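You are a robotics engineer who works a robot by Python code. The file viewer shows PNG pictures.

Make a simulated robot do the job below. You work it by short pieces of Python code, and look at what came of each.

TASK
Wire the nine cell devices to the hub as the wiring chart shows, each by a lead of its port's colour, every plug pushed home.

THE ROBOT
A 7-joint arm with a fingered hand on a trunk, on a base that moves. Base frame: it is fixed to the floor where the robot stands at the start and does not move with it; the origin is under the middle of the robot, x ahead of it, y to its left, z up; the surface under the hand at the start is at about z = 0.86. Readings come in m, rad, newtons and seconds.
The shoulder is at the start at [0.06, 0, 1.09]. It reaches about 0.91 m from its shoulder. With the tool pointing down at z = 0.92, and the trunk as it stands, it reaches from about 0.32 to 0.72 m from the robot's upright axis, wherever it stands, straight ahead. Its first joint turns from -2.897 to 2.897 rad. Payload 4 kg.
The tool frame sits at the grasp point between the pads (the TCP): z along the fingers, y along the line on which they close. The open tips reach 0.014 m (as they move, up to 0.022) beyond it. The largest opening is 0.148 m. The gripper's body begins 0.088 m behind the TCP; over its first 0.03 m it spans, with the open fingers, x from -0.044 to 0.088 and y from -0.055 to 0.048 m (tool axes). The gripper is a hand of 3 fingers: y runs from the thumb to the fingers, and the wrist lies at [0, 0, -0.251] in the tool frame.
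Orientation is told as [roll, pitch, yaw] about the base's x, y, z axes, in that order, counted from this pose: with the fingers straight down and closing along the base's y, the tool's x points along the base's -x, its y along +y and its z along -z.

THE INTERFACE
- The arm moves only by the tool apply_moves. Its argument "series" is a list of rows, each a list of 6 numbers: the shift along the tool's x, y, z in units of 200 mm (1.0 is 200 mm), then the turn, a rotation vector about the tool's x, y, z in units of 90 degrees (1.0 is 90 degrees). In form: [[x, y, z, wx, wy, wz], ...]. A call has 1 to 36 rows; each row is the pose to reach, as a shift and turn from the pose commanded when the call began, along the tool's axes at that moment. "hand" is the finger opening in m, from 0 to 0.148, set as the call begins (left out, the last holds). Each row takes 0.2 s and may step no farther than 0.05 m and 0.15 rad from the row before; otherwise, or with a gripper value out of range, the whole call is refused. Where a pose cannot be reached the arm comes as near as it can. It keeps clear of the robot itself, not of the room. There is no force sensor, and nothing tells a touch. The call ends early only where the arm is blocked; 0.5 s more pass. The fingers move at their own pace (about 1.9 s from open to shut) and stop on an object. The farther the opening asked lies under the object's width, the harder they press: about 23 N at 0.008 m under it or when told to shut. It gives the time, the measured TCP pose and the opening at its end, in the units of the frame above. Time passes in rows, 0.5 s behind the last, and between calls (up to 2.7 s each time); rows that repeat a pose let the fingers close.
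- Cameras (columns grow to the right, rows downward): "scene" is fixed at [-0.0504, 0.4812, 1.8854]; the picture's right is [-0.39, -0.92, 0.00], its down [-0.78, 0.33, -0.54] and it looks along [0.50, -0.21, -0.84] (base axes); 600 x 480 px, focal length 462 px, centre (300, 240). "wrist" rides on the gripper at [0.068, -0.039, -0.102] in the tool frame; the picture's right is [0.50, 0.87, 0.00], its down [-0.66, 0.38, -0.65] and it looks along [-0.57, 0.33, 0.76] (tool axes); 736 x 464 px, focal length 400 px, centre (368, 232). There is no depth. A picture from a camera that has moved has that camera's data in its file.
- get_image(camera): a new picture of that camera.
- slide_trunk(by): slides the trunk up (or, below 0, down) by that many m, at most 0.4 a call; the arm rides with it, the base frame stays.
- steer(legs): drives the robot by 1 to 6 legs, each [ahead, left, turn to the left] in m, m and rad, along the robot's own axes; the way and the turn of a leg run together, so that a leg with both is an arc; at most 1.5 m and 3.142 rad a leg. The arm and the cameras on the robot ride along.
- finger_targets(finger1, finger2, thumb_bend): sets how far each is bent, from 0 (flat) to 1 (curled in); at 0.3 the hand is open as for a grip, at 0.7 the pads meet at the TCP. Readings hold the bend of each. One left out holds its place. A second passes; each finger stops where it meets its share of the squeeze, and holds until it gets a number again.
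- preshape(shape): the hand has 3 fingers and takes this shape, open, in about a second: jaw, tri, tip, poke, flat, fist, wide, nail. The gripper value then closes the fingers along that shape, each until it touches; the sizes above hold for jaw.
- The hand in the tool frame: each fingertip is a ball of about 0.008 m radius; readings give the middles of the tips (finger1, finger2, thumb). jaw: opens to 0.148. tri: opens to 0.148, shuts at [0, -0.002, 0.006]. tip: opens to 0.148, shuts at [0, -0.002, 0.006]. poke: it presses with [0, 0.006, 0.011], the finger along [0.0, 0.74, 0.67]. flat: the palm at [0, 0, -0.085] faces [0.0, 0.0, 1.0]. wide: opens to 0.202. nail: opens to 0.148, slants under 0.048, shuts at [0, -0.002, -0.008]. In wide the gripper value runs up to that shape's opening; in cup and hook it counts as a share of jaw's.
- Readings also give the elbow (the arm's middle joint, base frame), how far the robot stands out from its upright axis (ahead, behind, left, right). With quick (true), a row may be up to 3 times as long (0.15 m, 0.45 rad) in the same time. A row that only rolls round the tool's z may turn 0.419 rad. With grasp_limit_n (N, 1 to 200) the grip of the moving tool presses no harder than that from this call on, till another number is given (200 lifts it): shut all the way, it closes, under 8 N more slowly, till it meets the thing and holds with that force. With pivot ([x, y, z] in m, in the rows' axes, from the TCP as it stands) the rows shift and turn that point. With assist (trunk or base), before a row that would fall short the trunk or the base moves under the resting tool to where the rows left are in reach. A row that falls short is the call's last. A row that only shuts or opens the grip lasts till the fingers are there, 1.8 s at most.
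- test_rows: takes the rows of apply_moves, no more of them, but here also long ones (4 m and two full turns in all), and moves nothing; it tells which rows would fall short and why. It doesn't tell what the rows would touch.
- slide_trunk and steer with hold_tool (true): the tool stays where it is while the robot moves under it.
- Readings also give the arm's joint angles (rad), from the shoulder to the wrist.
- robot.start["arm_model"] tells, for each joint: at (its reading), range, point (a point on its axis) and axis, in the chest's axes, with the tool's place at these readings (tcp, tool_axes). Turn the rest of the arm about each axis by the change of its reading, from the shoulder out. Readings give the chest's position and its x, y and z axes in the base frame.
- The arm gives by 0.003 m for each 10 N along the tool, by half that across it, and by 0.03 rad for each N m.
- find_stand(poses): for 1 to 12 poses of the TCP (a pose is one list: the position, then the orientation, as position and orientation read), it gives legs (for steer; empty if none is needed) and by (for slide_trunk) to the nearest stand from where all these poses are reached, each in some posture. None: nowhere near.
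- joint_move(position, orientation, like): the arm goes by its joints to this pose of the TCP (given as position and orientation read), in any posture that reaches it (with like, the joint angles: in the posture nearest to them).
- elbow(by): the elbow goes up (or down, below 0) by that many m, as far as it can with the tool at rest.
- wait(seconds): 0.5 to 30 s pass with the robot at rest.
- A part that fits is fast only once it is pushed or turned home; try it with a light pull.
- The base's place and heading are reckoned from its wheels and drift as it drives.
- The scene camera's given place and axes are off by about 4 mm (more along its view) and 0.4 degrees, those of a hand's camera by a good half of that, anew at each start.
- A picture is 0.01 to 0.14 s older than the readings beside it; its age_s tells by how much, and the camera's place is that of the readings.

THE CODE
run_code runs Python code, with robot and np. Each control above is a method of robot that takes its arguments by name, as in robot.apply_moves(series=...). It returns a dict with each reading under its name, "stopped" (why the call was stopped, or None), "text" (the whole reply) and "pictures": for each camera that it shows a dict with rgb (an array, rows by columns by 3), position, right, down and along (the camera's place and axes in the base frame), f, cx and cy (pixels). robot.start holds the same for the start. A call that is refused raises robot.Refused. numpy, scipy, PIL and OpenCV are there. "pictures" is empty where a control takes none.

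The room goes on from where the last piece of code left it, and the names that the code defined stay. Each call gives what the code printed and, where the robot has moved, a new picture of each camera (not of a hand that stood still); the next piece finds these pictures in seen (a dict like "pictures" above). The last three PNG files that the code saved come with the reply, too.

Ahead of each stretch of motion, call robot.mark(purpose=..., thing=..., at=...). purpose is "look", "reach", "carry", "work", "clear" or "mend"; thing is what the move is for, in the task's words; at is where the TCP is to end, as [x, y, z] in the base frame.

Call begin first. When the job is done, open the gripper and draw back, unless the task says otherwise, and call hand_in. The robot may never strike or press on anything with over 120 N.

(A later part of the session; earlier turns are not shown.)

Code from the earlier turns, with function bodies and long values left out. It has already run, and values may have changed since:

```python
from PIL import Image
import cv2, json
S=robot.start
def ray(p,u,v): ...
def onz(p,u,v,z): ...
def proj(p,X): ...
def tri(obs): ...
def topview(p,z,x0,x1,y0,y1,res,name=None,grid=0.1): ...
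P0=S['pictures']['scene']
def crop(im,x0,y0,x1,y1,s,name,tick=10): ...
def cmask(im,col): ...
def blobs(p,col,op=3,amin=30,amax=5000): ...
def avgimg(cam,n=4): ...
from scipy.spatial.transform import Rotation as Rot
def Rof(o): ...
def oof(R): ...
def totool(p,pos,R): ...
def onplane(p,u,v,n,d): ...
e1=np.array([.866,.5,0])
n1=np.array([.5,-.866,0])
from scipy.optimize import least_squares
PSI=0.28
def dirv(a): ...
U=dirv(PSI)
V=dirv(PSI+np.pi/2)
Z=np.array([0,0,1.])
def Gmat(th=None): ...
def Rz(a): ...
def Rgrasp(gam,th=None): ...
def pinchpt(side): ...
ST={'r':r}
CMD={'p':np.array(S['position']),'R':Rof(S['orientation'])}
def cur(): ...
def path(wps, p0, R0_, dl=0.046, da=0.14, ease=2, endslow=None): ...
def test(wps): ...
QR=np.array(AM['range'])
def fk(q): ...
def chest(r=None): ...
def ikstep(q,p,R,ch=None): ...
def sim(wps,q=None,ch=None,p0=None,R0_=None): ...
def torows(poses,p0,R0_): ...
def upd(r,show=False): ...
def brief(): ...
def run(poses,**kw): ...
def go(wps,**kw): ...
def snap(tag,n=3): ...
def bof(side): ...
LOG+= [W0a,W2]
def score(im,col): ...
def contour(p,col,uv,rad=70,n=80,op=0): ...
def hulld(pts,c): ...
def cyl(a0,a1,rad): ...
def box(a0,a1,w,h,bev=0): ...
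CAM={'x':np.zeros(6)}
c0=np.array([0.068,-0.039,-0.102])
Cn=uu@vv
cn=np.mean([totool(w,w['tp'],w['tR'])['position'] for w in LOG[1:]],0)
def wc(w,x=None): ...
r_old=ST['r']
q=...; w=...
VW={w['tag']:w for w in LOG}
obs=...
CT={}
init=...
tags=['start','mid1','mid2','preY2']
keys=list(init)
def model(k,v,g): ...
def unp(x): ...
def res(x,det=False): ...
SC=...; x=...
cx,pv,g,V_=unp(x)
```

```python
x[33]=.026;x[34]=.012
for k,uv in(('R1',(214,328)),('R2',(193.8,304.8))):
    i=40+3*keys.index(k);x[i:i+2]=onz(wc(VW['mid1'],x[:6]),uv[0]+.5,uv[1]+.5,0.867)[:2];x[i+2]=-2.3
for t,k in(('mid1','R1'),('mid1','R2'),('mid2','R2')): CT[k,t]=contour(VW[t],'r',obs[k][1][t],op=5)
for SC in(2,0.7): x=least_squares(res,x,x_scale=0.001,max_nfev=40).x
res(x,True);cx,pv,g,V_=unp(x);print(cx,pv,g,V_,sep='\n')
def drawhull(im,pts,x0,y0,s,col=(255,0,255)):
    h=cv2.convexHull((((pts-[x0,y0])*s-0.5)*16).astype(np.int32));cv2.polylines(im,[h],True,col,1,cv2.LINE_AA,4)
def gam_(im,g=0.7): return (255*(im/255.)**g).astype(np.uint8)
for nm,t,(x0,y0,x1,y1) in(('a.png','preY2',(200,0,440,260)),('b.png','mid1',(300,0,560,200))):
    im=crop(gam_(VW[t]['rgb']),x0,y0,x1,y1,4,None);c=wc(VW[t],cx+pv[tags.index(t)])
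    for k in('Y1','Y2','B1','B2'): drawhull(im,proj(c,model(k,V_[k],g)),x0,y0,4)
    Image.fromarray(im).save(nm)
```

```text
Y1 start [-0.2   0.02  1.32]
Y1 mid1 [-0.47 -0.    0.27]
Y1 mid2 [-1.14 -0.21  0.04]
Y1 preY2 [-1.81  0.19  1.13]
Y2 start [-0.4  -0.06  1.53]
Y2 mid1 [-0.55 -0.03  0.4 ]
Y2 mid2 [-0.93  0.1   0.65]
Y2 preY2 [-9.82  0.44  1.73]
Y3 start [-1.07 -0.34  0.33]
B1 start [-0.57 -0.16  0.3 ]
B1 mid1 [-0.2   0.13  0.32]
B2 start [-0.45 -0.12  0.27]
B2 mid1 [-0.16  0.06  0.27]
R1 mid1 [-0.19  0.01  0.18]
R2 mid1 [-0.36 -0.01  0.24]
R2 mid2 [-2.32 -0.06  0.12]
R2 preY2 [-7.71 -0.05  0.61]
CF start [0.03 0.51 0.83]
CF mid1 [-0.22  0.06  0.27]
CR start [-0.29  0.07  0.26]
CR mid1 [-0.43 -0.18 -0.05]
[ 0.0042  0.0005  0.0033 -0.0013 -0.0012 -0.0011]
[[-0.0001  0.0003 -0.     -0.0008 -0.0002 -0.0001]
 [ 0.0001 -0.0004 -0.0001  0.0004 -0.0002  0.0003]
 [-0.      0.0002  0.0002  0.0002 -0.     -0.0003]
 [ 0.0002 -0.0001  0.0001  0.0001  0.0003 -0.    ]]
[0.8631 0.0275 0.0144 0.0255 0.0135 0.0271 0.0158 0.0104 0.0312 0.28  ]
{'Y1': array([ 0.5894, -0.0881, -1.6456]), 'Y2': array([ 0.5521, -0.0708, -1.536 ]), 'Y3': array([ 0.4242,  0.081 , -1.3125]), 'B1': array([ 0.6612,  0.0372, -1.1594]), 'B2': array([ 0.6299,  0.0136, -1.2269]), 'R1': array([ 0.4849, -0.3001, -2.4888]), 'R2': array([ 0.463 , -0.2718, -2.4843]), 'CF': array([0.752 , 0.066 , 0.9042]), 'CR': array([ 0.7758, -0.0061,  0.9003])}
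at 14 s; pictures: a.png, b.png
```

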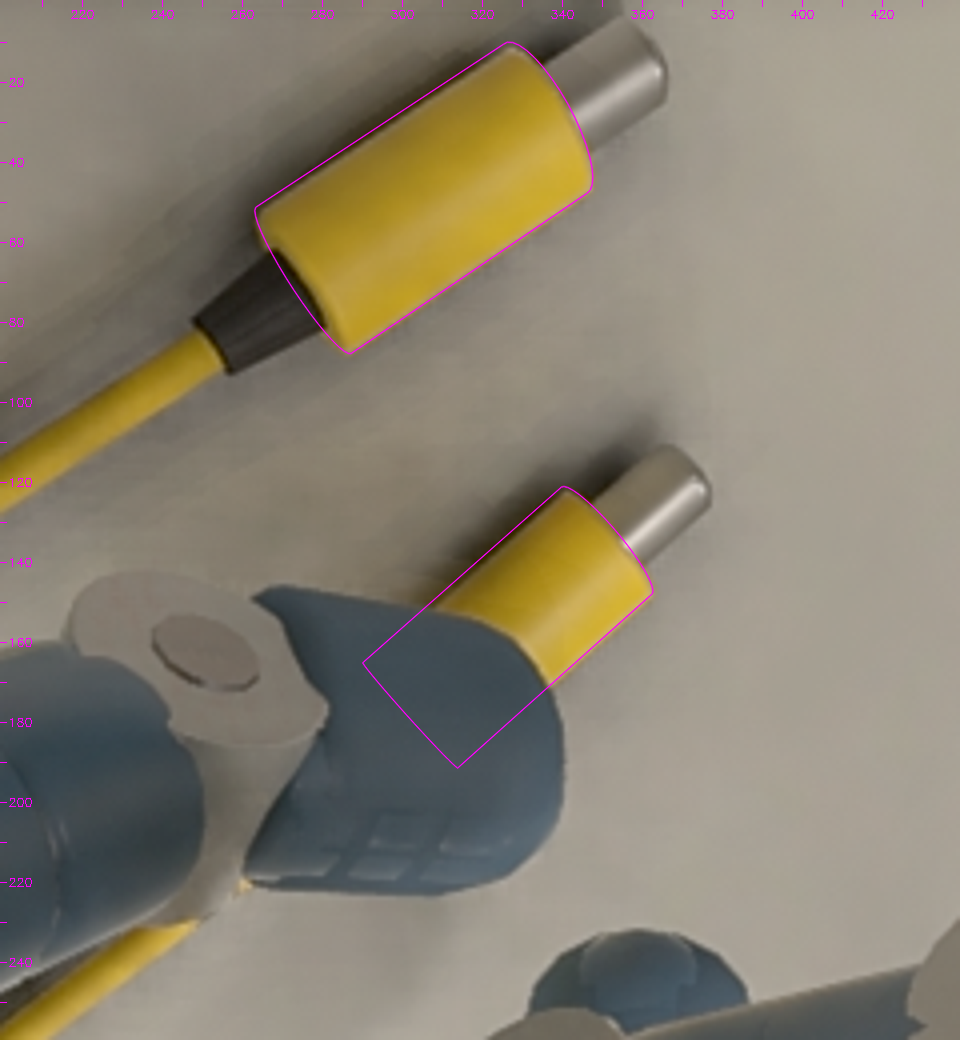

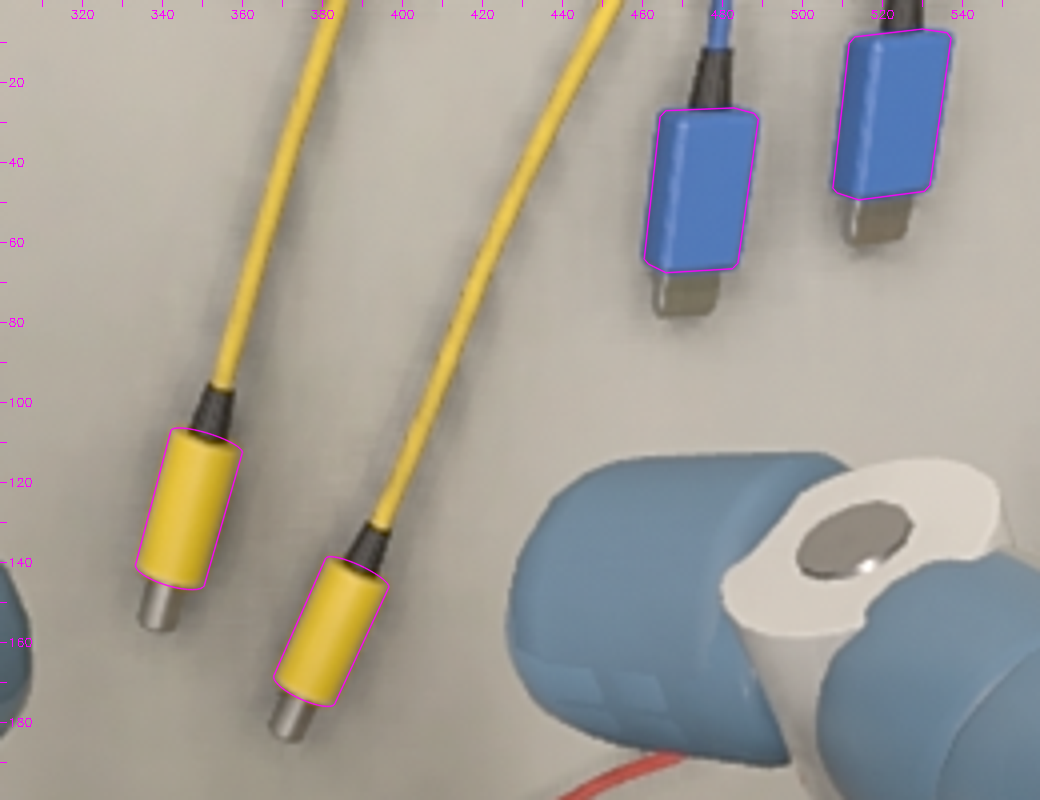

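```python
CAM['x']=np.array([0.0035,0.0007,0.0025,-0.0005,-0.0012,0.0])
robot.mark(purpose='mend',thing='thumb posture for the pinch',at=[0.555,-0.062,0.92])
upd(robot.finger_targets(thumb_bend=0.5));brief()
```

```text
t 15.1 p [ 0.5554 -0.0605  0.9193] err mm [ 0.4  1.5 -0.7] rot [ 0.004 -0.001  0.005] q [-0.48  0.73 -0.5   1.65 -0.25  0.89  2.87] chest [0.0007, -0.0003, 1.0903] bend [1.0, 0.61, 0.42] tips [[-0.0188, -0.0108, -0.0445], [-0.0213, 0.011, 0.0062], [-0.0002, -0.0349, 0.0009]]
at 15 s; pictures: scene, wrist
```

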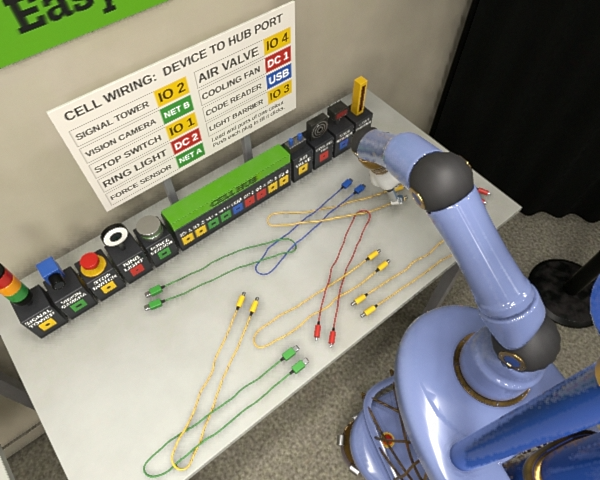

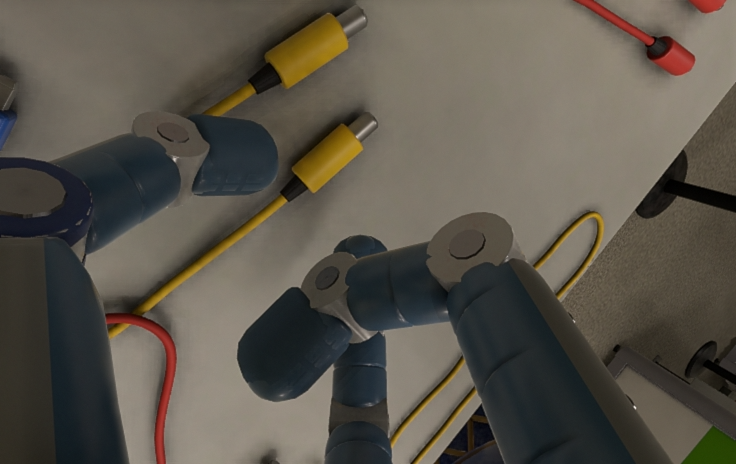

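```python
upd(robot.wait(seconds=0.5));brief()
```

```text
t 15.6 p [ 0.5554 -0.0605  0.9193] err mm [ 0.4  1.5 -0.7] rot [ 0.004 -0.001  0.005] q [-0.48  0.73 -0.5   1.65 -0.25  0.89  2.87] chest [0.0007, -0.0003, 1.0903] bend [1.0, 0.61, 0.42] tips [[-0.0188, -0.0108, -0.0445], [-0.0213, 0.011, 0.0062], [-0.0002, -0.0349, 0.0009]]
at 16 s; pictures: scene, wrist
```

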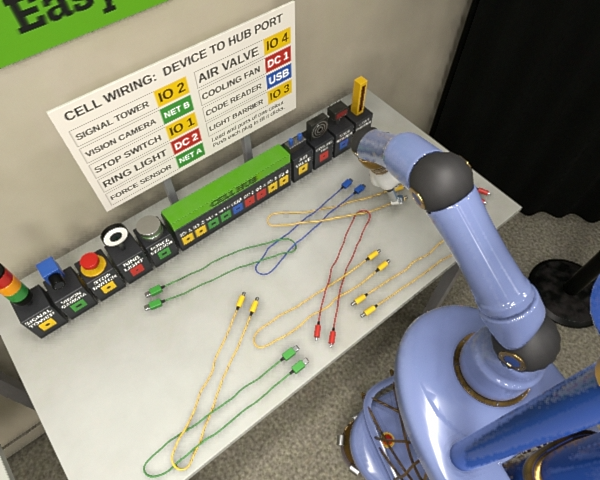

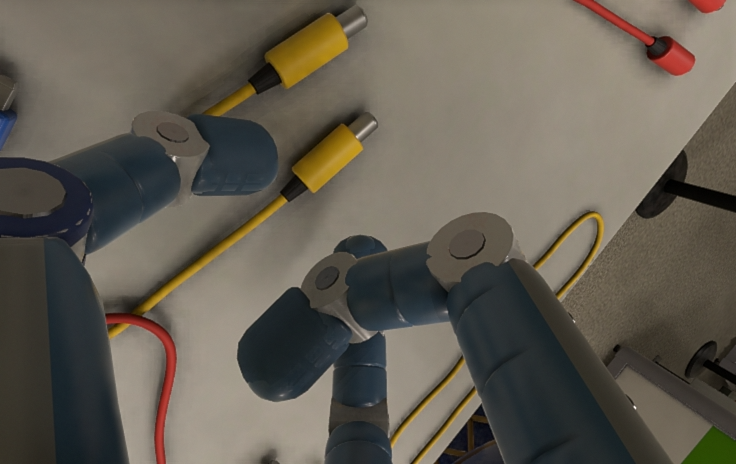

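```python
w=snap('preY2c')
Wn=dict(position=c0+Cn@CAM['x'][:3],f=400.5,cx=368.,cy=232.);Cc=Cn@Rot.from_rotvec(CAM['x'][3:]).as_matrix();Wn['right'],Wn['down'],Wn['along']=Cc.T
print(cn,Wn['position'])
for w in LOG[2:]:print(w['tag'],totool(wc(w),w['tp'],w['tR'])['position'])
T={'.3':((0,189),(32,77),(.082,.006)),'.71mv':((183,220),(322.5,212.5),(-.0036,-.004)),'1.0':((268,258.5),(395,265),(-.0284,-.0329)),'.6':((89,198),(240,164),(.0264,.006)),'.62x':((116,202),(250,163),(.015,-.0004)),'.615x':((106,202),(243,160),(.0177,-.001)),'.5x':((14,191),(172,131),(.0349,.0009))}
for k,(a,b,t) in T.items():
    A=onplane(Wn,a[0]+.5,a[1]+.5,[1,0,0],0.0105);B=onplane(Wn,b[0]+.5,b[1]+.5,[1,0,0],0.0095)
    A=np.array([-A[1],A[2]]);B=np.array([-B[1],B[2]]);t=np.array(t)
    f=lambda d:(round(np.linalg.norm(d),4),round(np.degrees(np.arctan2(-d[0],d[1])),1))
    print('T',k,A,B,f(B-A),f(t-B))
F={'.3':((720,192),(673,77),(.082,.006)),'.52mv':((625.5,198.5),(531,124),(.0397,.01)),'.57':((624,199),(514.5,135),(.0326,.0056)),'1.0':((467,243),(327,277),(-.0217,-.0445))}
for k,(a,b,t) in F.items():
    A=onplane(Wn,a[0]+.5,a[1]+.5,n1,0.0105);B=onplane(Wn,b[0]+.5,b[1]+.5,n1,0.0095)
    A=np.array([A@e1,A[2]]);B=np.array([B@e1,B[2]]);t=np.array(t)
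    print('F',k,A,B,f(B-A),f(t-B))
```

```text
[ 0.0676 -0.0395 -0.1011] [ 0.0679 -0.0349 -0.1006]
mid1 [ 0.0664 -0.037  -0.1005]
mid2 [ 0.0677 -0.0352 -0.1   ]
preY2 [ 0.0681 -0.0336 -0.0997]
preY2b [ 0.0681 -0.0337 -0.0996]
preY2c [ 0.0681 -0.0337 -0.0996]
T .3 [ 0.0655 -0.0511] [ 0.0784 -0.0204] (np.float64(0.0334), np.float64(-22.8)) (np.float64(0.0266), np.float64(-7.8))
T .71mv [ 0.0411 -0.0435] [ 0.0142 -0.0231] (np.float64(0.0338), np.float64(52.8)) (np.float64(0.0261), np.float64(43.0))
T 1.0 [ 0.0243 -0.0451] [-0.0064 -0.031 ] (np.float64(0.0338), np.float64(65.4)) (np.float64(0.0221), np.float64(94.9))
T .6 [ 0.0555 -0.0465] [ 0.0362 -0.0186] (np.float64(0.034), np.float64(34.6)) (np.float64(0.0265), np.float64(21.8))
T .62x [ 0.0519 -0.0452] [ 0.0343 -0.0165] (np.float64(0.0337), np.float64(31.5)) (np.float64(0.0251), np.float64(50.1))
T .615x [ 0.0531 -0.046 ] [ 0.036  -0.0165] (np.float64(0.0341), np.float64(30.1)) (np.float64(0.024), np.float64(49.6))
T .5x [ 0.064  -0.0506] [ 0.0523 -0.0176] (np.float64(0.035), np.float64(19.6)) (np.float64(0.0254), np.float64(43.2))
F .3 [ 0.0681 -0.0538] [ 0.0788 -0.0213] (np.float64(0.0342), np.float64(-18.2)) (np.float64(0.0275), np.float64(-6.8))
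F .52mv [ 0.058  -0.0485] [ 0.0529 -0.0149] (np.float64(0.0339), np.float64(8.7)) (np.float64(0.0282), np.float64(27.9))
F .57 [ 0.0578 -0.0484] [ 0.0487 -0.0162] (np.float64(0.0335), np.float64(15.8)) (np.float64(0.0271), np.float64(36.4))
F 1.0 [ 0.0319 -0.0448] [-0.0013 -0.0374] (np.float64(0.034), np.float64(77.4)) (np.float64(0.0216), np.float64(109.2))
at 16 s; pictures: none, as the robot has not moved
```

```python
Y2=np.array([0.5521,-0.0708,0.869]);gY2=-1.536
Rg=Rgrasp(gY2)
pg=Y2-0.008*dirv(gY2)+[0,0,0.0015]-Rg@pinchpt(0.0135)
print(pg)
ps=path([(pg+[0,0,0.04],Rg)],CMD['p'],CMD['R'])
run(ps+[ps[-1]]*3,hand=0.075)
upd(robot.finger_targets(finger1=1.0));brief()
```

```text
[ 0.552  -0.0666  0.8796]
t 16.9 p [ 0.5517 -0.0648  0.9197] err mm [-0.3  1.8  0.1] rot [ 0.004  0.002 -0.004] q [-0.5   0.72 -0.53  1.69 -0.24  0.85  2.83] chest [0.0008, 0.0003, 1.0898] bend [0.52, 0.52, 0.48] tips [[0.0365, 0.0212, 0.0061], [-0.0361, 0.021, 0.0051], [-0.0005, -0.0483, 0.0061]]
t 18.2 p [ 0.5517 -0.0648  0.9197] err mm [-0.3  1.8  0.1] rot [ 0.004  0.002 -0.004] q [-0.5   0.72 -0.53  1.69 -0.24  0.85  2.83] chest [0.0008, 0.0003, 1.0898] bend [0.81, 0.5, 0.5] tips [[-0.005, -0.0029, -0.0134], [-0.039, 0.0232, 0.0059], [-0.0006, -0.0453, 0.0055]]
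at 18 s; pictures: scene, wrist
```

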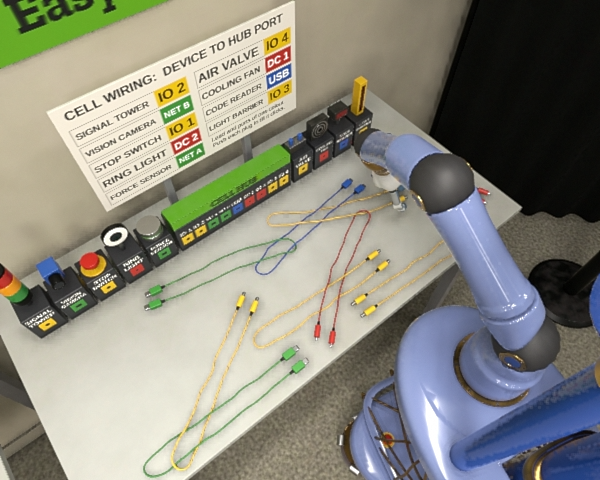

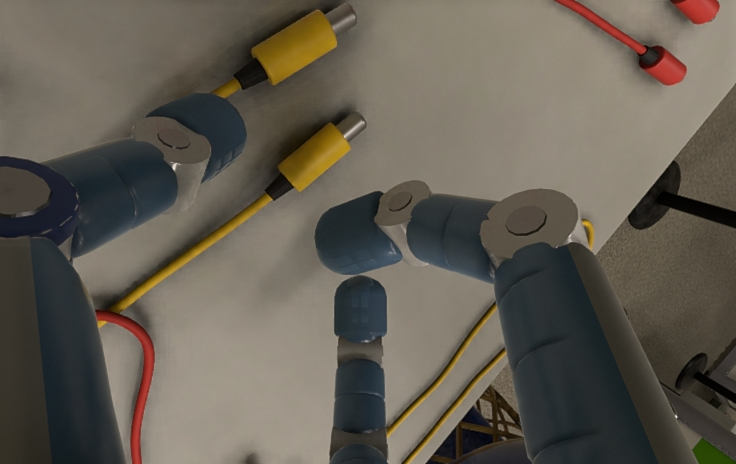

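```python
w=snap('preY2d')
upd(robot.wait(seconds=0.5));brief()
robot.mark(purpose='reach',thing='yellow lead plug (for IO 3)',at=list(map(float,pg)))
upd(robot.finger_targets(finger2=0.615,thumb_bend=0.615));brief()
```

```text
t 18.7 p [ 0.5517 -0.0648  0.9197] err mm [-0.3  1.8  0.1] rot [ 0.004  0.002 -0.004] q [-0.5   0.72 -0.53  1.69 -0.24  0.85  2.83] chest [0.0008, 0.0003, 1.0898] bend [0.93, 0.5, 0.37] tips [[-0.0163, -0.0094, -0.0316], [-0.039, 0.0232, 0.0059], [-0.0006, -0.0453, 0.0055]]
t 19.8 p [ 0.5517 -0.0649  0.9197] err mm [-0.3  1.7  0.1] rot [ 0.004  0.002 -0.004] q [-0.5   0.72 -0.53  1.69 -0.24  0.85  2.83] chest [0.0008, 0.0003, 1.0898] bend [1.0, 0.61, 0.62] tips [[-0.0182, -0.0097, -0.0448], [-0.0209, 0.0119, 0.0059], [-0.0001, -0.0183, -0.0013]]
at 20 s; pictures: scene, wrist
```

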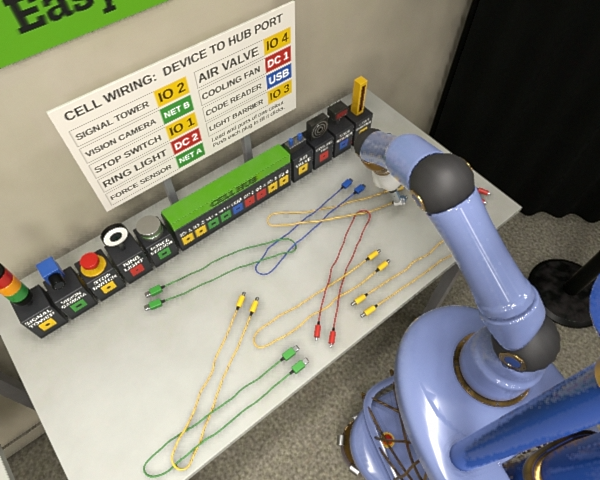

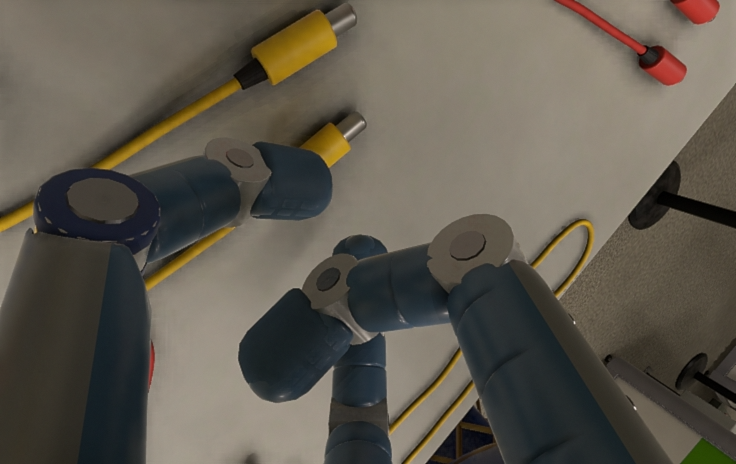

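```python
robot.mark(purpose='mend',thing='thumb posture for the pinch',at=[0.552,-0.066,0.92])
upd(robot.finger_targets(finger1=0.84));brief()
upd(robot.finger_targets(finger2=0.615,thumb_bend=0.615));brief()
```

```text
t 21.1 p [ 0.5517 -0.0648  0.9197] err mm [-0.3  1.8  0.1] rot [ 0.004  0.002 -0.004] q [-0.5   0.72 -0.53  1.69 -0.24  0.85  2.83] chest [0.0008, 0.0003, 1.0898] bend [0.87, 0.61, 0.62] tips [[-0.0128, -0.0071, -0.0223], [-0.0209, 0.0119, 0.0059], [0.0002, -0.0169, -0.0016]]
t 22.0 p [ 0.5517 -0.0648  0.9197] err mm [-0.3  1.8  0.1] rot [ 0.004  0.002 -0.004] q [-0.5   0.72 -0.53  1.69 -0.24  0.85  2.83] chest [0.0008, 0.0003, 1.0898] bend [0.84, 0.61, 0.62] tips [[-0.0107, -0.006, -0.0166], [-0.0209, 0.0119, 0.0059], [0.0002, -0.0169, -0.0016]]
at 22 s; pictures: scene, wrist
```

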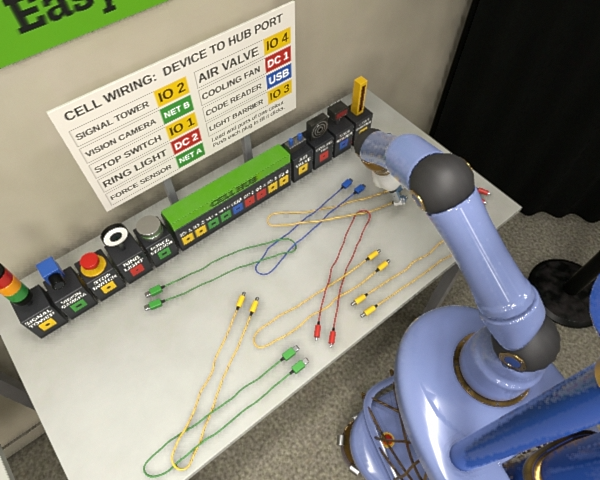

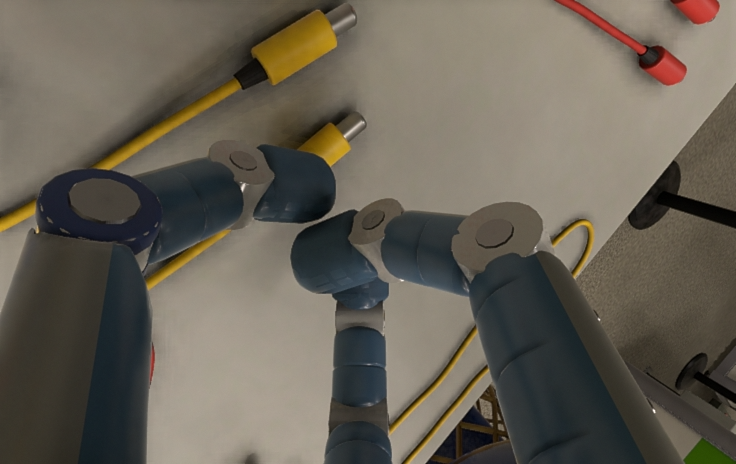

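```python
n0=np.array([0,-1.,0])
def uvz(u,v,z): return u*U+v*V+z*Z
def touv(p): return np.array([p@U,p@V,p[2]])
print('stanchion',onz(P0,562,293,0.02),onz(P0,528,293,0.02),'curtain',onz(P0,520,215,0.0))
Rc=CMD['R'];pc=CMD['p']
def Rw(a): return Rz(a)@Rc
pre=[(pc+[0,0,0.05],Rw(1.4)),(pc+[0,0,0.05],Rw(2.8)),(pc+[0,0,0.03],Rgrasp(-1.54))]
for dv in(-0.3,-0.22,-0.15,-0.07,0,0.1,0.3,0.38,0.45):
    print(dv,test(pre+[(uvz(0.6,dv*0.6,0.93),Rgrasp(-0.6)),(uvz(0.725,dv,0.91),Rgrasp(PSI))]).split('\n')[0])
```

```text
stanchion [ 0.335  -0.9487  0.02  ] [ 0.3938 -0.8089  0.02  ] curtain [ 0.7679 -1.0588  0.    ]
-0.3 every row is in reach
-0.22 every row is in reach
-0.15 every row is in reach
-0.07 every row is in reach
0 every row is in reach
0.1 every row is in reach
0.3 every row is in reach
0.38 would fall short: row 5 (row 5: the arm is stretched; short by 0.004 m and 0.035 rad; no clear posture reaches the last pose from here; it does with the base 0.1 m ahead and 0.0 to the left; it does with the tool turned by [0.209, -0.14, 0.087] rad about the base axes; with assist the robot looks for a place from which the rows are in reach)
0.45 would fall short: row 5 (row 5: the arm is stretched; short by 0.027 m and 0.367 rad; no clear posture reaches the last pose from here; it does with the base 0.141 m ahead and 0.141 to the left; it does with the tool turned by [0.419, -0.262, 0.192] rad about the base axes; with assist the robot looks for a place from which the rows are in reach)
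at 22 s; pictures: scene, wrist
```

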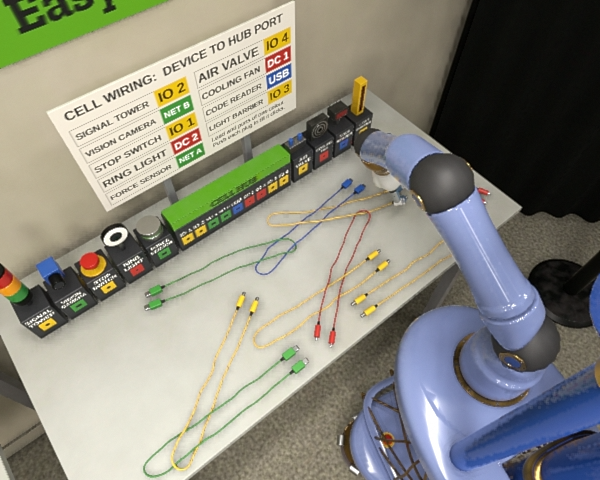

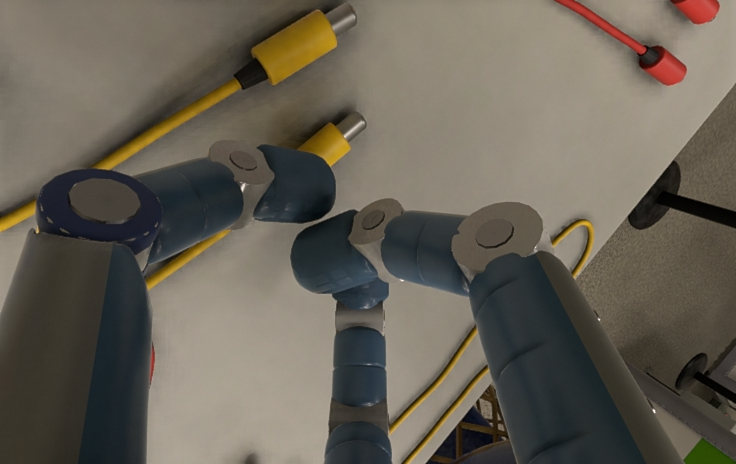

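```python
def manifold(p,R,ch=None,n=60,seed=0):
    rng=np.random.default_rng(seed);out=[]
    for i in range(n):
        q,e=ikstep(rng.uniform(QR[:,0],QR[:,1])*[.4,.7,.6,1,1,1,1],p,R,ch)
        q=(q+np.pi)%(2*np.pi)-np.pi
        if e<1e-3 and ((q>QR[:,0])&(q<QR[:,1])).all() and q[1]>-0.3:
            cp,cR=ch or chest();out.append(np.r_[q,cp+cR@fk(q)[2][3]])
    return np.array(out)
for dv in(-0.3,-0.15,0.03):
    M=manifold(uvz(0.725,dv,0.91),Rgrasp(PSI),n=150);M=M[(M[:,6]<-2.3)&(M[:,5]>0)];M=M[np.argsort(-M[:,9])];print(dv);print(M[:4].round(2))
```

```text
-0.3
[]
-0.15
[[ 0.32  0.93  0.61  1.36 -0.67  0.51 -2.95  0.34 -0.07  1.27]
 [ 0.47  1.04  0.91  1.36 -1.06  0.64 -2.74  0.34 -0.11  1.24]
 [ 0.49  1.06  0.94  1.36 -1.1   0.66 -2.72  0.34 -0.12  1.24]
 [ 0.5   1.08  0.98  1.36 -1.15  0.69 -2.71  0.34 -0.12  1.23]]
0.03
[[-0.31  0.8   0.09  1.44 -0.27  0.39 -2.84  0.31  0.08  1.3 ]
 [-0.28  0.8   0.13  1.44 -0.33  0.4  -2.8   0.32  0.08  1.3 ]
 [-0.18  0.82  0.3   1.44 -0.59  0.43 -2.62  0.32  0.06  1.29]
 [-0.16  0.82  0.31  1.44 -0.62  0.44 -2.6   0.33  0.06  1.29]]
at 22 s; pictures: none, as the robot has not moved
```

```python
Rg=Rgrasp(gY2)
pg=Y2-0.008*dirv(gY2)+[0,0,0.0015]-Rg@pinchpt(0.0135)
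print(pg,Rot.from_matrix(CMD['R'].T@Rg).as_rotvec())
fr=np.cumsum([.5,1,1,1,1,1,1,1,1,1,1,.5]);fr/=fr[-1]
ps=[(CMD['p'].copy(),CMD['R']@Rz(-f*4*np.pi/3)) for f in fr]
robot.mark(purpose='mend',thing='pinch for the yellow lead plug',at=[0.552,-0.066,0.92])
run(ps,hand=0.06)
upd(robot.finger_targets(finger1=0.605,finger2=0.605,thumb_bend=1.0));brief()
upd(robot.wait(seconds=0.5));brief()
w=snap('preY2e')
```

```text
[ 0.552  -0.0666  0.8796] [0.     0.     2.0944]
t 24.9 p [ 0.5518 -0.0653  0.9187] err mm [-0.2  1.3 -0.9] rot [ 0.003 -0.001  0.004] q [ 0.11  0.68  0.32  1.69 -0.85  1.06 -0.93] chest [-0.0013, 0.0002, 1.0899] bend [0.54, 0.54, 0.54] tips [[0.0327, 0.0188, 0.0067], [-0.0316, 0.0186, 0.0065], [0.0001, -0.0383, 0.0062]]
t 26.1 p [ 0.5519 -0.0655  0.9186] err mm [-0.1  1.1 -1. ] rot [ 0.001 -0.004  0.001] q [ 0.11  0.68  0.32  1.69 -0.85  1.06 -0.92] chest [-0.0012, 0.0002, 1.0899] bend [0.6, 0.6, 0.9] tips [[0.0232, 0.0131, 0.0058], [-0.0232, 0.0126, 0.0057], [0.0001, 0.0187, -0.0234]]
t 26.6 p [ 0.5519 -0.0655  0.9186] err mm [-0.1  1.1 -1. ] rot [ 0.001 -0.004  0.001] q [ 0.11  0.68  0.32  1.69 -0.85  1.06 -0.92] chest [-0.0012, 0.0002, 1.0899] bend [0.6, 0.6, 1.0] tips [[0.0232, 0.0131, 0.0058], [-0.0232, 0.0126, 0.0057], [0.0003, 0.0267, -0.0376]]
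at 27 s; pictures: scene, wrist
```

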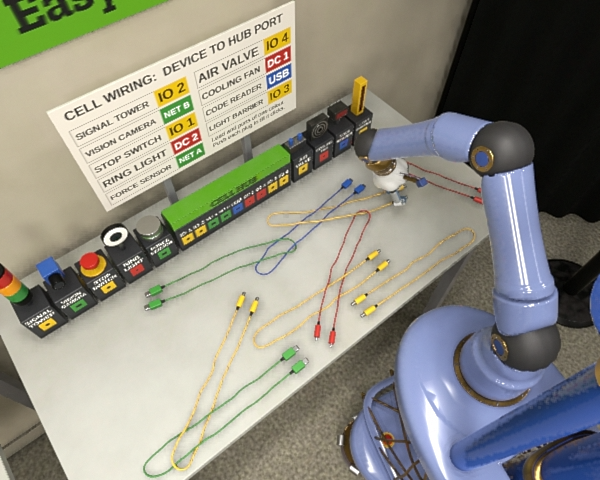

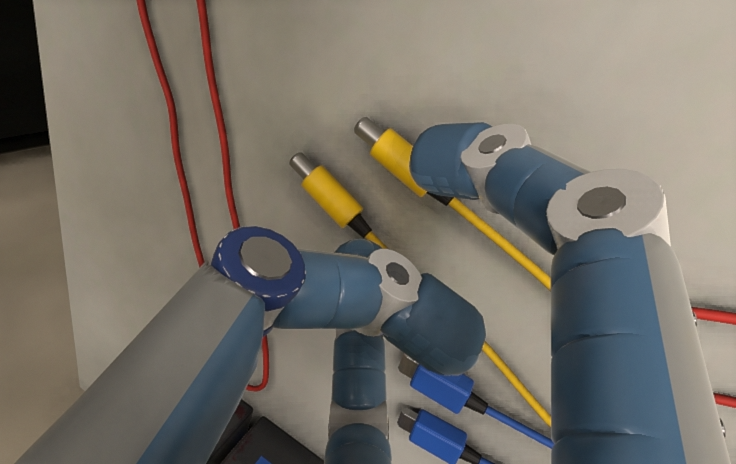

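```python
def refine(p,c,half=2.5):
    im=p['rgb'].astype(np.float32)
    t=np.roll(c,-1,0)-np.roll(c,1,0);t/=np.linalg.norm(t,axis=1)[:,None]+1e-9;n=np.stack([t[:,1],-t[:,0]],1)
    if ((c-c.mean(0))*n).sum()<0:n=-n
    s=np.linspace(-half,half,21);q=c[:,None,:]+s[None,:,None]*n[:,None,:]-0.5
    pr=cv2.remap(im,q[...,0].astype(np.float32),q[...,1].astype(np.float32),cv2.INTER_LINEAR)
    d=pr[:,-1]-pr[:,0];f=((pr-pr[:,:1])*d[:,None]).sum(-1)/((d*d).sum(-1)[:,None]+1e-6)
    g=np.maximum(np.diff(f,axis=1),0)**2;sm=(s[1:]+s[:-1])/2
    return c+n*((g*sm).sum(1)/(g.sum(1)+1e-9))[:,None]
def cont(p,col,uv,**k):
    c=contour(p,col,uv,**k);return None if c is None or len(c)<8 else refine(p,c)
VW={w['tag']:w for w in LOG}
obs['Y1'][1].update({'preY2c':(310,50),'preY2d':(295,46),'preY2e':(330,195)});obs['Y2'][1].update({'preY2c':(328,158),'preY2d':(315,156),'preY2e':(395,155)})
for k in('Y1','Y2','R2'): obs[k][1].pop('preY2',None)
obs['R2'][1].update({'preY2c':(676,58),'preY2d':(665,66)})
obs['B1'][1].update({'preY2e':(437,435)});obs['B2'][1].update({'preY2e':(442,388)})
CT={}
for k,(c,d) in obs.items():
    for t,uv in d.items(): CT[k,t]=cont(VW[t],c,uv,op=5 if k[0] in 'BR' else 0)
tags=['start','mid1','mid2','preY2c','preY2d','preY2e'];nt=len(tags)
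def unp(x): return x[:6],x[6:6+6*nt].reshape(nt,6),x[6+6*nt:16+6*nt],dict(zip(keys,x[16+6*nt:].reshape(-1,3)))
x=np.r_[cx,np.zeros(6*nt),g,np.array([V_[k] for k in keys]).ravel()]
for SC in(2,0.5): x=least_squares(res,x,x_scale=0.001,max_nfev=40).x
res(x,True);cx,pv,g,V_=unp(x);print(cx,pv,g,V_,sep='\n')
for w in LOG: print(w['tag'],totool(w,w['tp'],w['tR'])['position'])
print('cmd',totool(LOG[-1],CMD['p'],CMD['R'])['position'],totool(LOG[-2],CMD['p'],CMD['R']@Rz(4*np.pi/3))['position'])
```

```text
Y1 start [-0.54 -0.34  0.54]
Y1 mid1 [-1.42 -0.35 -0.14]
Y1 mid2 [-1.64 -0.26 -0.06]
Y1 preY2c [-1.86  0.3   0.76]
Y1 preY2d [-1.83  0.36  0.99]
Y1 preY2e [-0.44 -0.22 -0.02]
Y2 start [-0.52 -0.4   0.52]
Y2 mid1 [-1.4  -0.41 -0.  ]
Y2 mid2 [-1.11  0.08  0.36]
Y2 preY2c [-0.03  0.24  4.43]
Y2 preY2d [0.08 0.39 7.66]
Y2 preY2e [-10.7   -0.01   0.24]
Y3 start [-1.42 -0.42 -0.12]
B1 start [-0.26 -0.04  0.2 ]
B1 mid1 [-0.56 -0.06  0.2 ]
B1 preY2e [-0.19  0.07  0.52]
B2 start [-0.23 -0.04  0.23]
B2 mid1 [-0.9  -0.09  0.18]
B2 preY2e [-10.37   0.04   0.34]
R1 mid1 [-0.43 -0.04  0.12]
R2 mid1 [-0.43 -0.04  0.1 ]
R2 mid2 [-3.32  0.01  0.2 ]
R2 preY2c [-7.94 -0.06  0.23]
R2 preY2d [-7.66  0.    0.2 ]
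CF start [-0.08  0.13  0.28]
CF mid1 [-0.12 -0.02  0.03]
CR start [-0.15  0.05  0.2 ]
CR mid1 [-0.19 -0.04  0.05]
[ 0.0019 -0.0016  0.0074 -0.0018  0.0024  0.0009]
[[-0.      0.0003 -0.0003 -0.0008 -0.0002 -0.0002]
 [ 0.0008 -0.0004  0.0002  0.0005  0.0005 -0.0004]
 [ 0.0004  0.      0.0002  0.0004  0.      0.0005]
 [-0.0002 -0.0002 -0.0001  0.0004  0.0005 -0.0001]
 [-0.0003  0.0008  0.001  -0.0008 -0.0001 -0.0001]
 [-0.0006 -0.0005 -0.0005  0.0001 -0.0006  0.0004]]
[0.8609 0.0272 0.0134 0.0266 0.0134 0.0271 0.0164 0.0115 0.0303 0.2706]
{'Y1': array([ 0.5898, -0.0876, -1.6478]), 'Y2': array([ 0.5526, -0.0704, -1.5354]), 'Y3': array([ 0.4255,  0.0799, -1.3104]), 'B1': array([ 0.6604,  0.0367, -1.1672]), 'B2': array([ 0.6293,  0.0133, -1.2379]), 'R1': array([ 0.4866, -0.2974, -2.484 ]), 'R2': array([ 0.4649, -0.2692, -2.4839]), 'CF': array([0.7539, 0.066 , 0.8992]), 'CR': array([ 0.7731, -0.0063,  0.8996])}
start [ 0.0679 -0.0397 -0.0998]
start2 [ 0.068  -0.0398 -0.0998]
mid1 [ 0.0665 -0.0411 -0.102 ]
mid2 [ 0.0678 -0.0393 -0.1015]
preY2 [ 0.0682 -0.0377 -0.1011]
preY2b [ 0.0682 -0.0378 -0.101 ]
preY2c [ 0.0682 -0.0378 -0.101 ]
preY2d [ 0.0691 -0.0382 -0.1014]
preY2e [ 0.0677 -0.0385 -0.1016]
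cmd [ 0.0682 -0.0371 -0.101 ] [ 0.0684 -0.0386 -0.1019]
at 27 s; pictures: none, as the robot has not moved
```

```python
def camtool(x):
    q=dict(position=np.array([0.068,-0.039,-0.1015])+Cn@x[:3],f=400.5,cx=368.,cy=232.);Cc=Cn@Rot.from_rotvec(x[3:6]).as_matrix();q['right'],q['down'],q['along']=Cc.T;return q
sph=np.random.default_rng(0).normal(size=(1500,3));sph/=np.linalg.norm(sph,axis=1)[:,None]
VW['start']['r']=S;VW['start2']['r']={'fingertips':[[0.0281,0.0164,0.0056],[-0.0289,0.0155,0.0062],[-0.0006,0.0284,-0.0329]]}
for nm,t in(('a.png','start'),('b.png','mid1'),('c.png','preY2e')):
    im=crop(gam_(VW[t]['rgb']),0,0,736,420,2,None,0)
    for xx,col in((cx,(255,0,255)),(np.zeros(6),(255,255,0))):
        for tp in VW[t]['r']['fingertips']: drawhull(im,proj(camtool(xx),np.array(tp)+0.008*sph),0,0,2,col)
    Image.fromarray(im).save(nm)
```

```text
at 27 s; pictures: a.png, b.png, c.png
```

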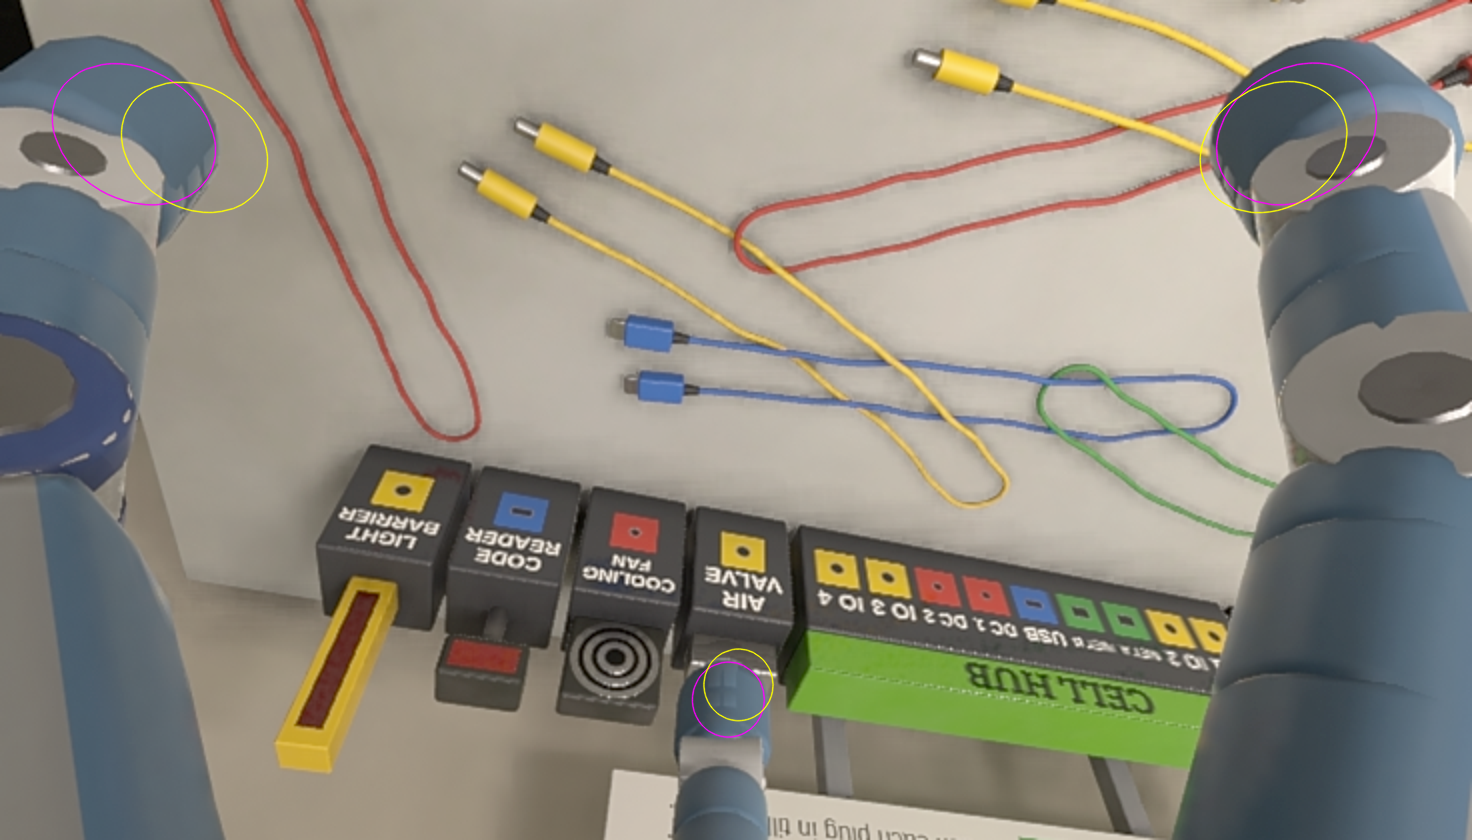

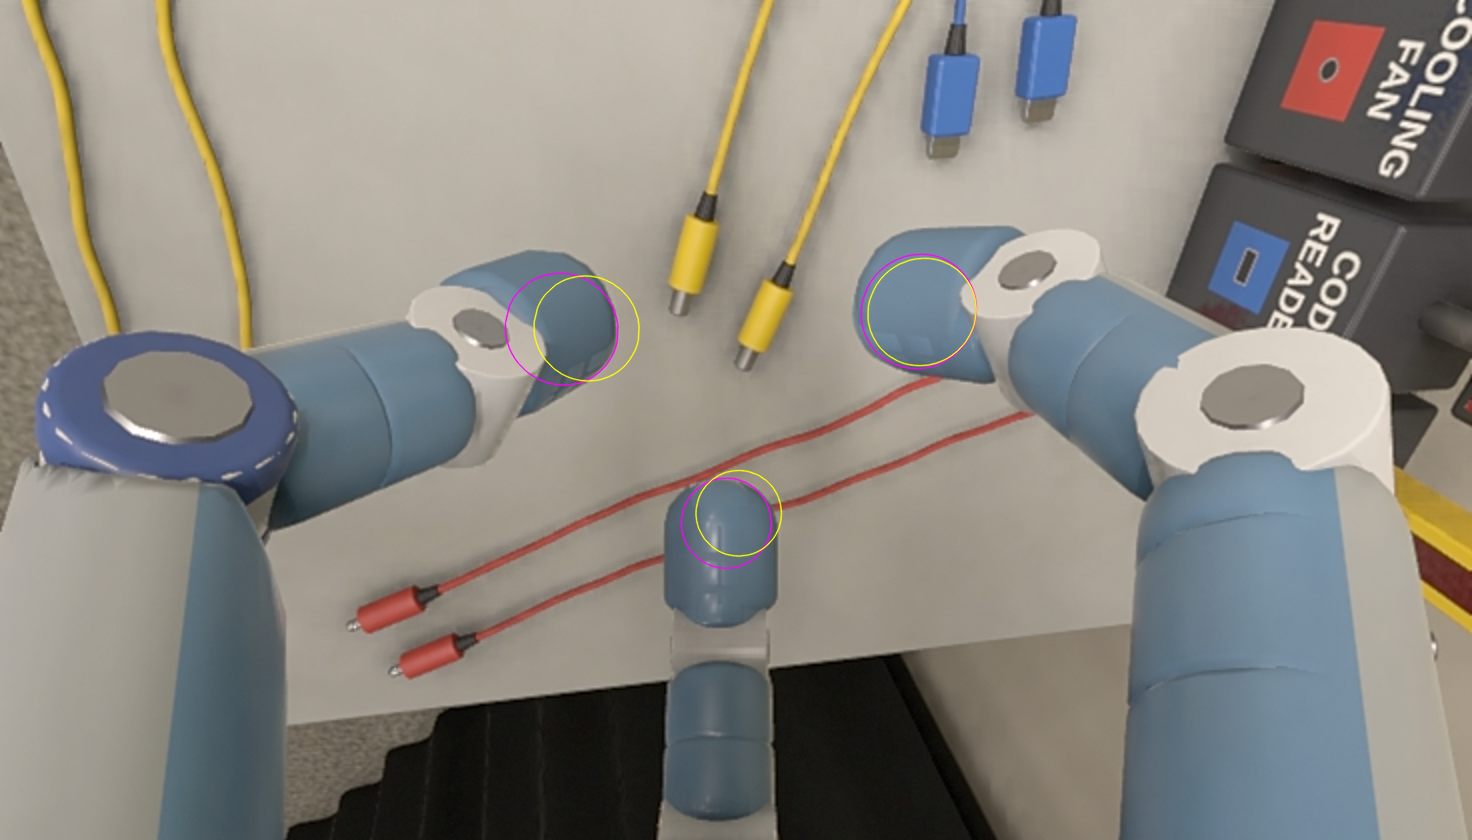

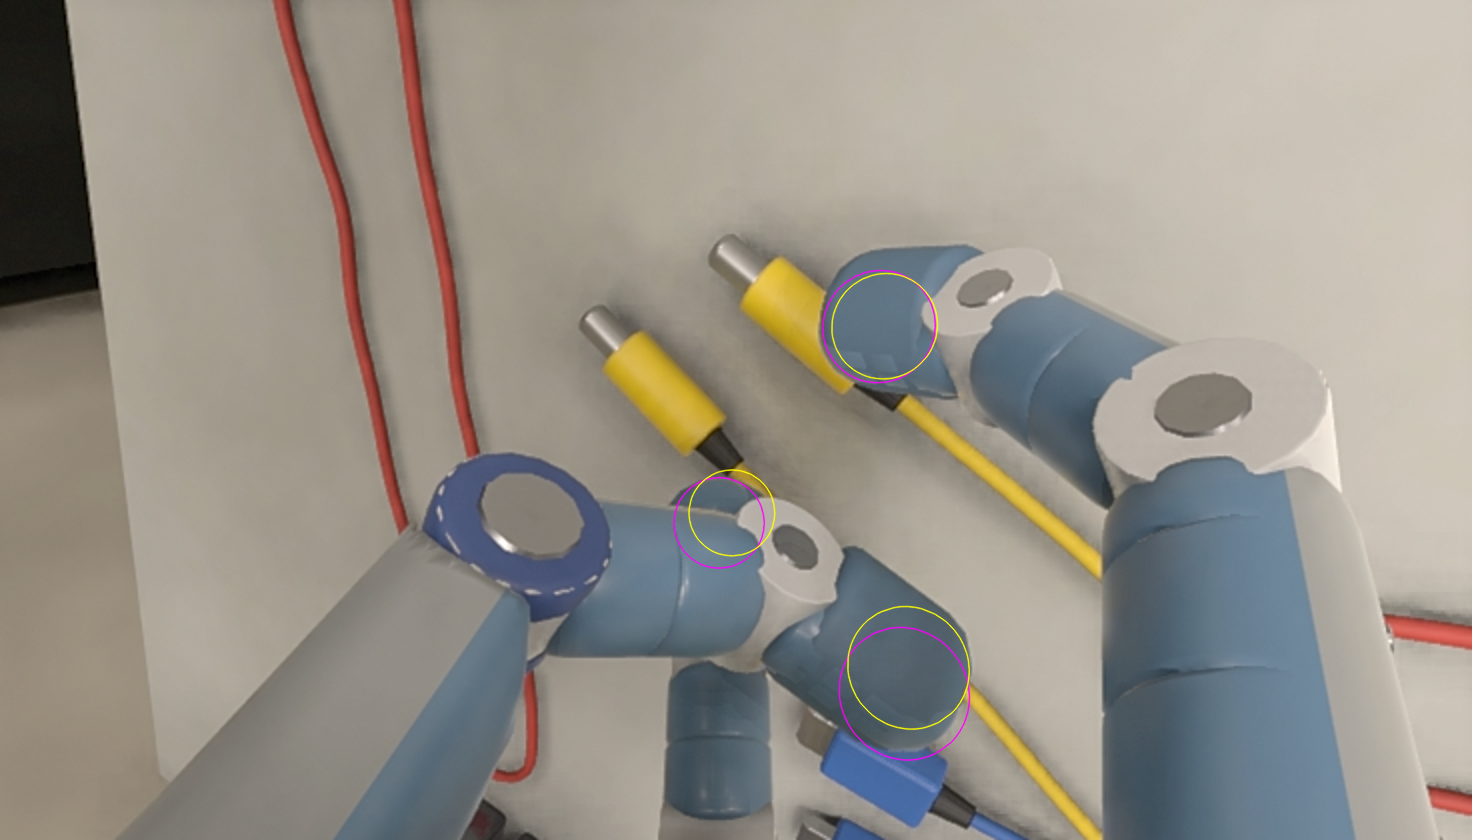

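```python
CAM['x']=np.array([0.0023,-0.0014,0.0072,-0.0015,0.002,0.0009]);ZT=0.8609
DIM={'y':dict(L=.0272,W=.0136,H=.0136,nl=.011),'r':dict(L=.0268,W=.0135,H=.0135,nl=.010),'b':dict(L=.0272,W=.0164,H=.0113,nl=.008),'g':dict(L=.0272,W=.0164,H=.0135,nl=.011)}
def body(col):
    d=DIM[col];return cyl(-d['L']/2,d['L']/2,d['W']/2) if col in'yr' else box(-d['L']/2,d['L']/2,d['W'],d['H'],0.001)
def toolpose(w):
    c=wc(w);ct=camtool(CAM['x']);C=np.stack([c[k] for k in('right','down','along')],1);Ct=np.stack([ct[k] for k in('right','down','along')],1)
    R=C@Ct.T;return c['position']-R@ct['position'],R
def rob(d,sc): return np.sign(d)*np.sqrt(np.log1p((d/sc)**2))*sc*2
def fittable(w,col,p0,g0,zs=0.0006,show='a.png'):
    c=wc(w);h=DIM[col]['H']/2;m=body(col);x=np.array([p0[0],p0[1],ZT+h,g0])
    ct=cont(w,col,proj(c,x[:3]+0.006*dirv(g0)),op=7 if col in 'bg' else 5,n=120,rad=90)
    for sc in(8,2,0.5):
        f=lambda x:np.r_[rob(hulld(proj(c,m@Rz(x[3]).T+x[:3]),ct),sc),(x[2]-ZT-h)/zs*3]
        x=least_squares(f,x,x_scale=[.001,.001,.001,.05]).x
    d=hulld(proj(c,m@Rz(x[3]).T+x[:3]),ct)
    print('plug',col,x,'inliers',np.mean(abs(d)<1).round(2))
    if show:
        u,v=proj(c,x[:3]).astype(int);x0,y0=int(np.clip(u-110,0,516)),int(np.clip(v-80,0,304))
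        im=crop(gam_(w['rgb']),x0,y0,x0+220,y0+160,4,None);drawhull(im,proj(c,m@Rz(x[3]).T+x[:3]),x0,y0,4);Image.fromarray(im).save(show)
    return x
def tocmd(w,p,R):
    # a wanted true pose, as seen from picture w, turned into the pose to command
    tp,tR=toolpose(w);return w['cp']+(p-tp),(w['cR']@tR.T)@R if False else R@tR.T@w['cR']
def snap(tag,n=3):
    w=avgimg('wrist',n);p,R=cur();w['tp']=p;w['tR']=R;w['tag']=tag;w['cp']=CMD['p'].copy();w['cR']=CMD['R'].copy();w['r']={k:v for k,v in ST['r'].items() if k not in('pictures',)};LOG.append(w);return w
def grasppose(x,col,aoff=-0.0085,press=0.0005,gap=0.003):
    R=Rgrasp(x[3]);sp=DIM[col]['W']/2+0.008-0.001;so=DIM[col]['W']/2+0.008+gap
    p=x[:3]+aoff*dirv(x[3])-R@pinchpt(sp)
    p[2]=(x[2]-DIM[col]['H']/2)+0.008-press-(R@pinchpt(so))[2]
    return p,R
robot.mark(purpose='reach',thing='yellow lead plug (for IO 3)',at=[0.552,-0.066,0.877])
b=bof(0.0068+0.008+0.003);print(b)
upd(robot.finger_targets(finger1=b,finger2=b));brief()
w=snap('preY2f');x=fittable(w,'y',Y2,gY2);tp,tR=toolpose(w);print(tp,CMD['p'],Rot.from_matrix(tR@CMD['R'].T).as_rotvec())
p,R=grasppose(x,'y');print(p,tocmd(w,p,R)[0])
```

```text
0.6321390674739404
t 27.6 p [ 0.5519 -0.0655  0.9186] err mm [-0.1  1.1 -1. ] rot [ 0.001 -0.004  0.001] q [ 0.11  0.68  0.32  1.69 -0.85  1.06 -0.92] chest [-0.0012, 0.0002, 1.0899] bend [0.63, 0.63, 1.0] tips [[0.0185, 0.0113, 0.0061], [-0.0182, 0.0114, 0.0058], [-0.0001, 0.0278, -0.0393]]
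plug y [ 0.5524 -0.0691  0.8675 -1.5148] inliers 0.7
[ 0.552  -0.0646  0.9183] [ 0.552  -0.0666  0.9196] [ 0.0042 -0.0019  0.0016]
[ 0.5521 -0.0645  0.8786] [ 0.5521 -0.0665  0.8799]
at 28 s; pictures: scene, wrist, a.png
```

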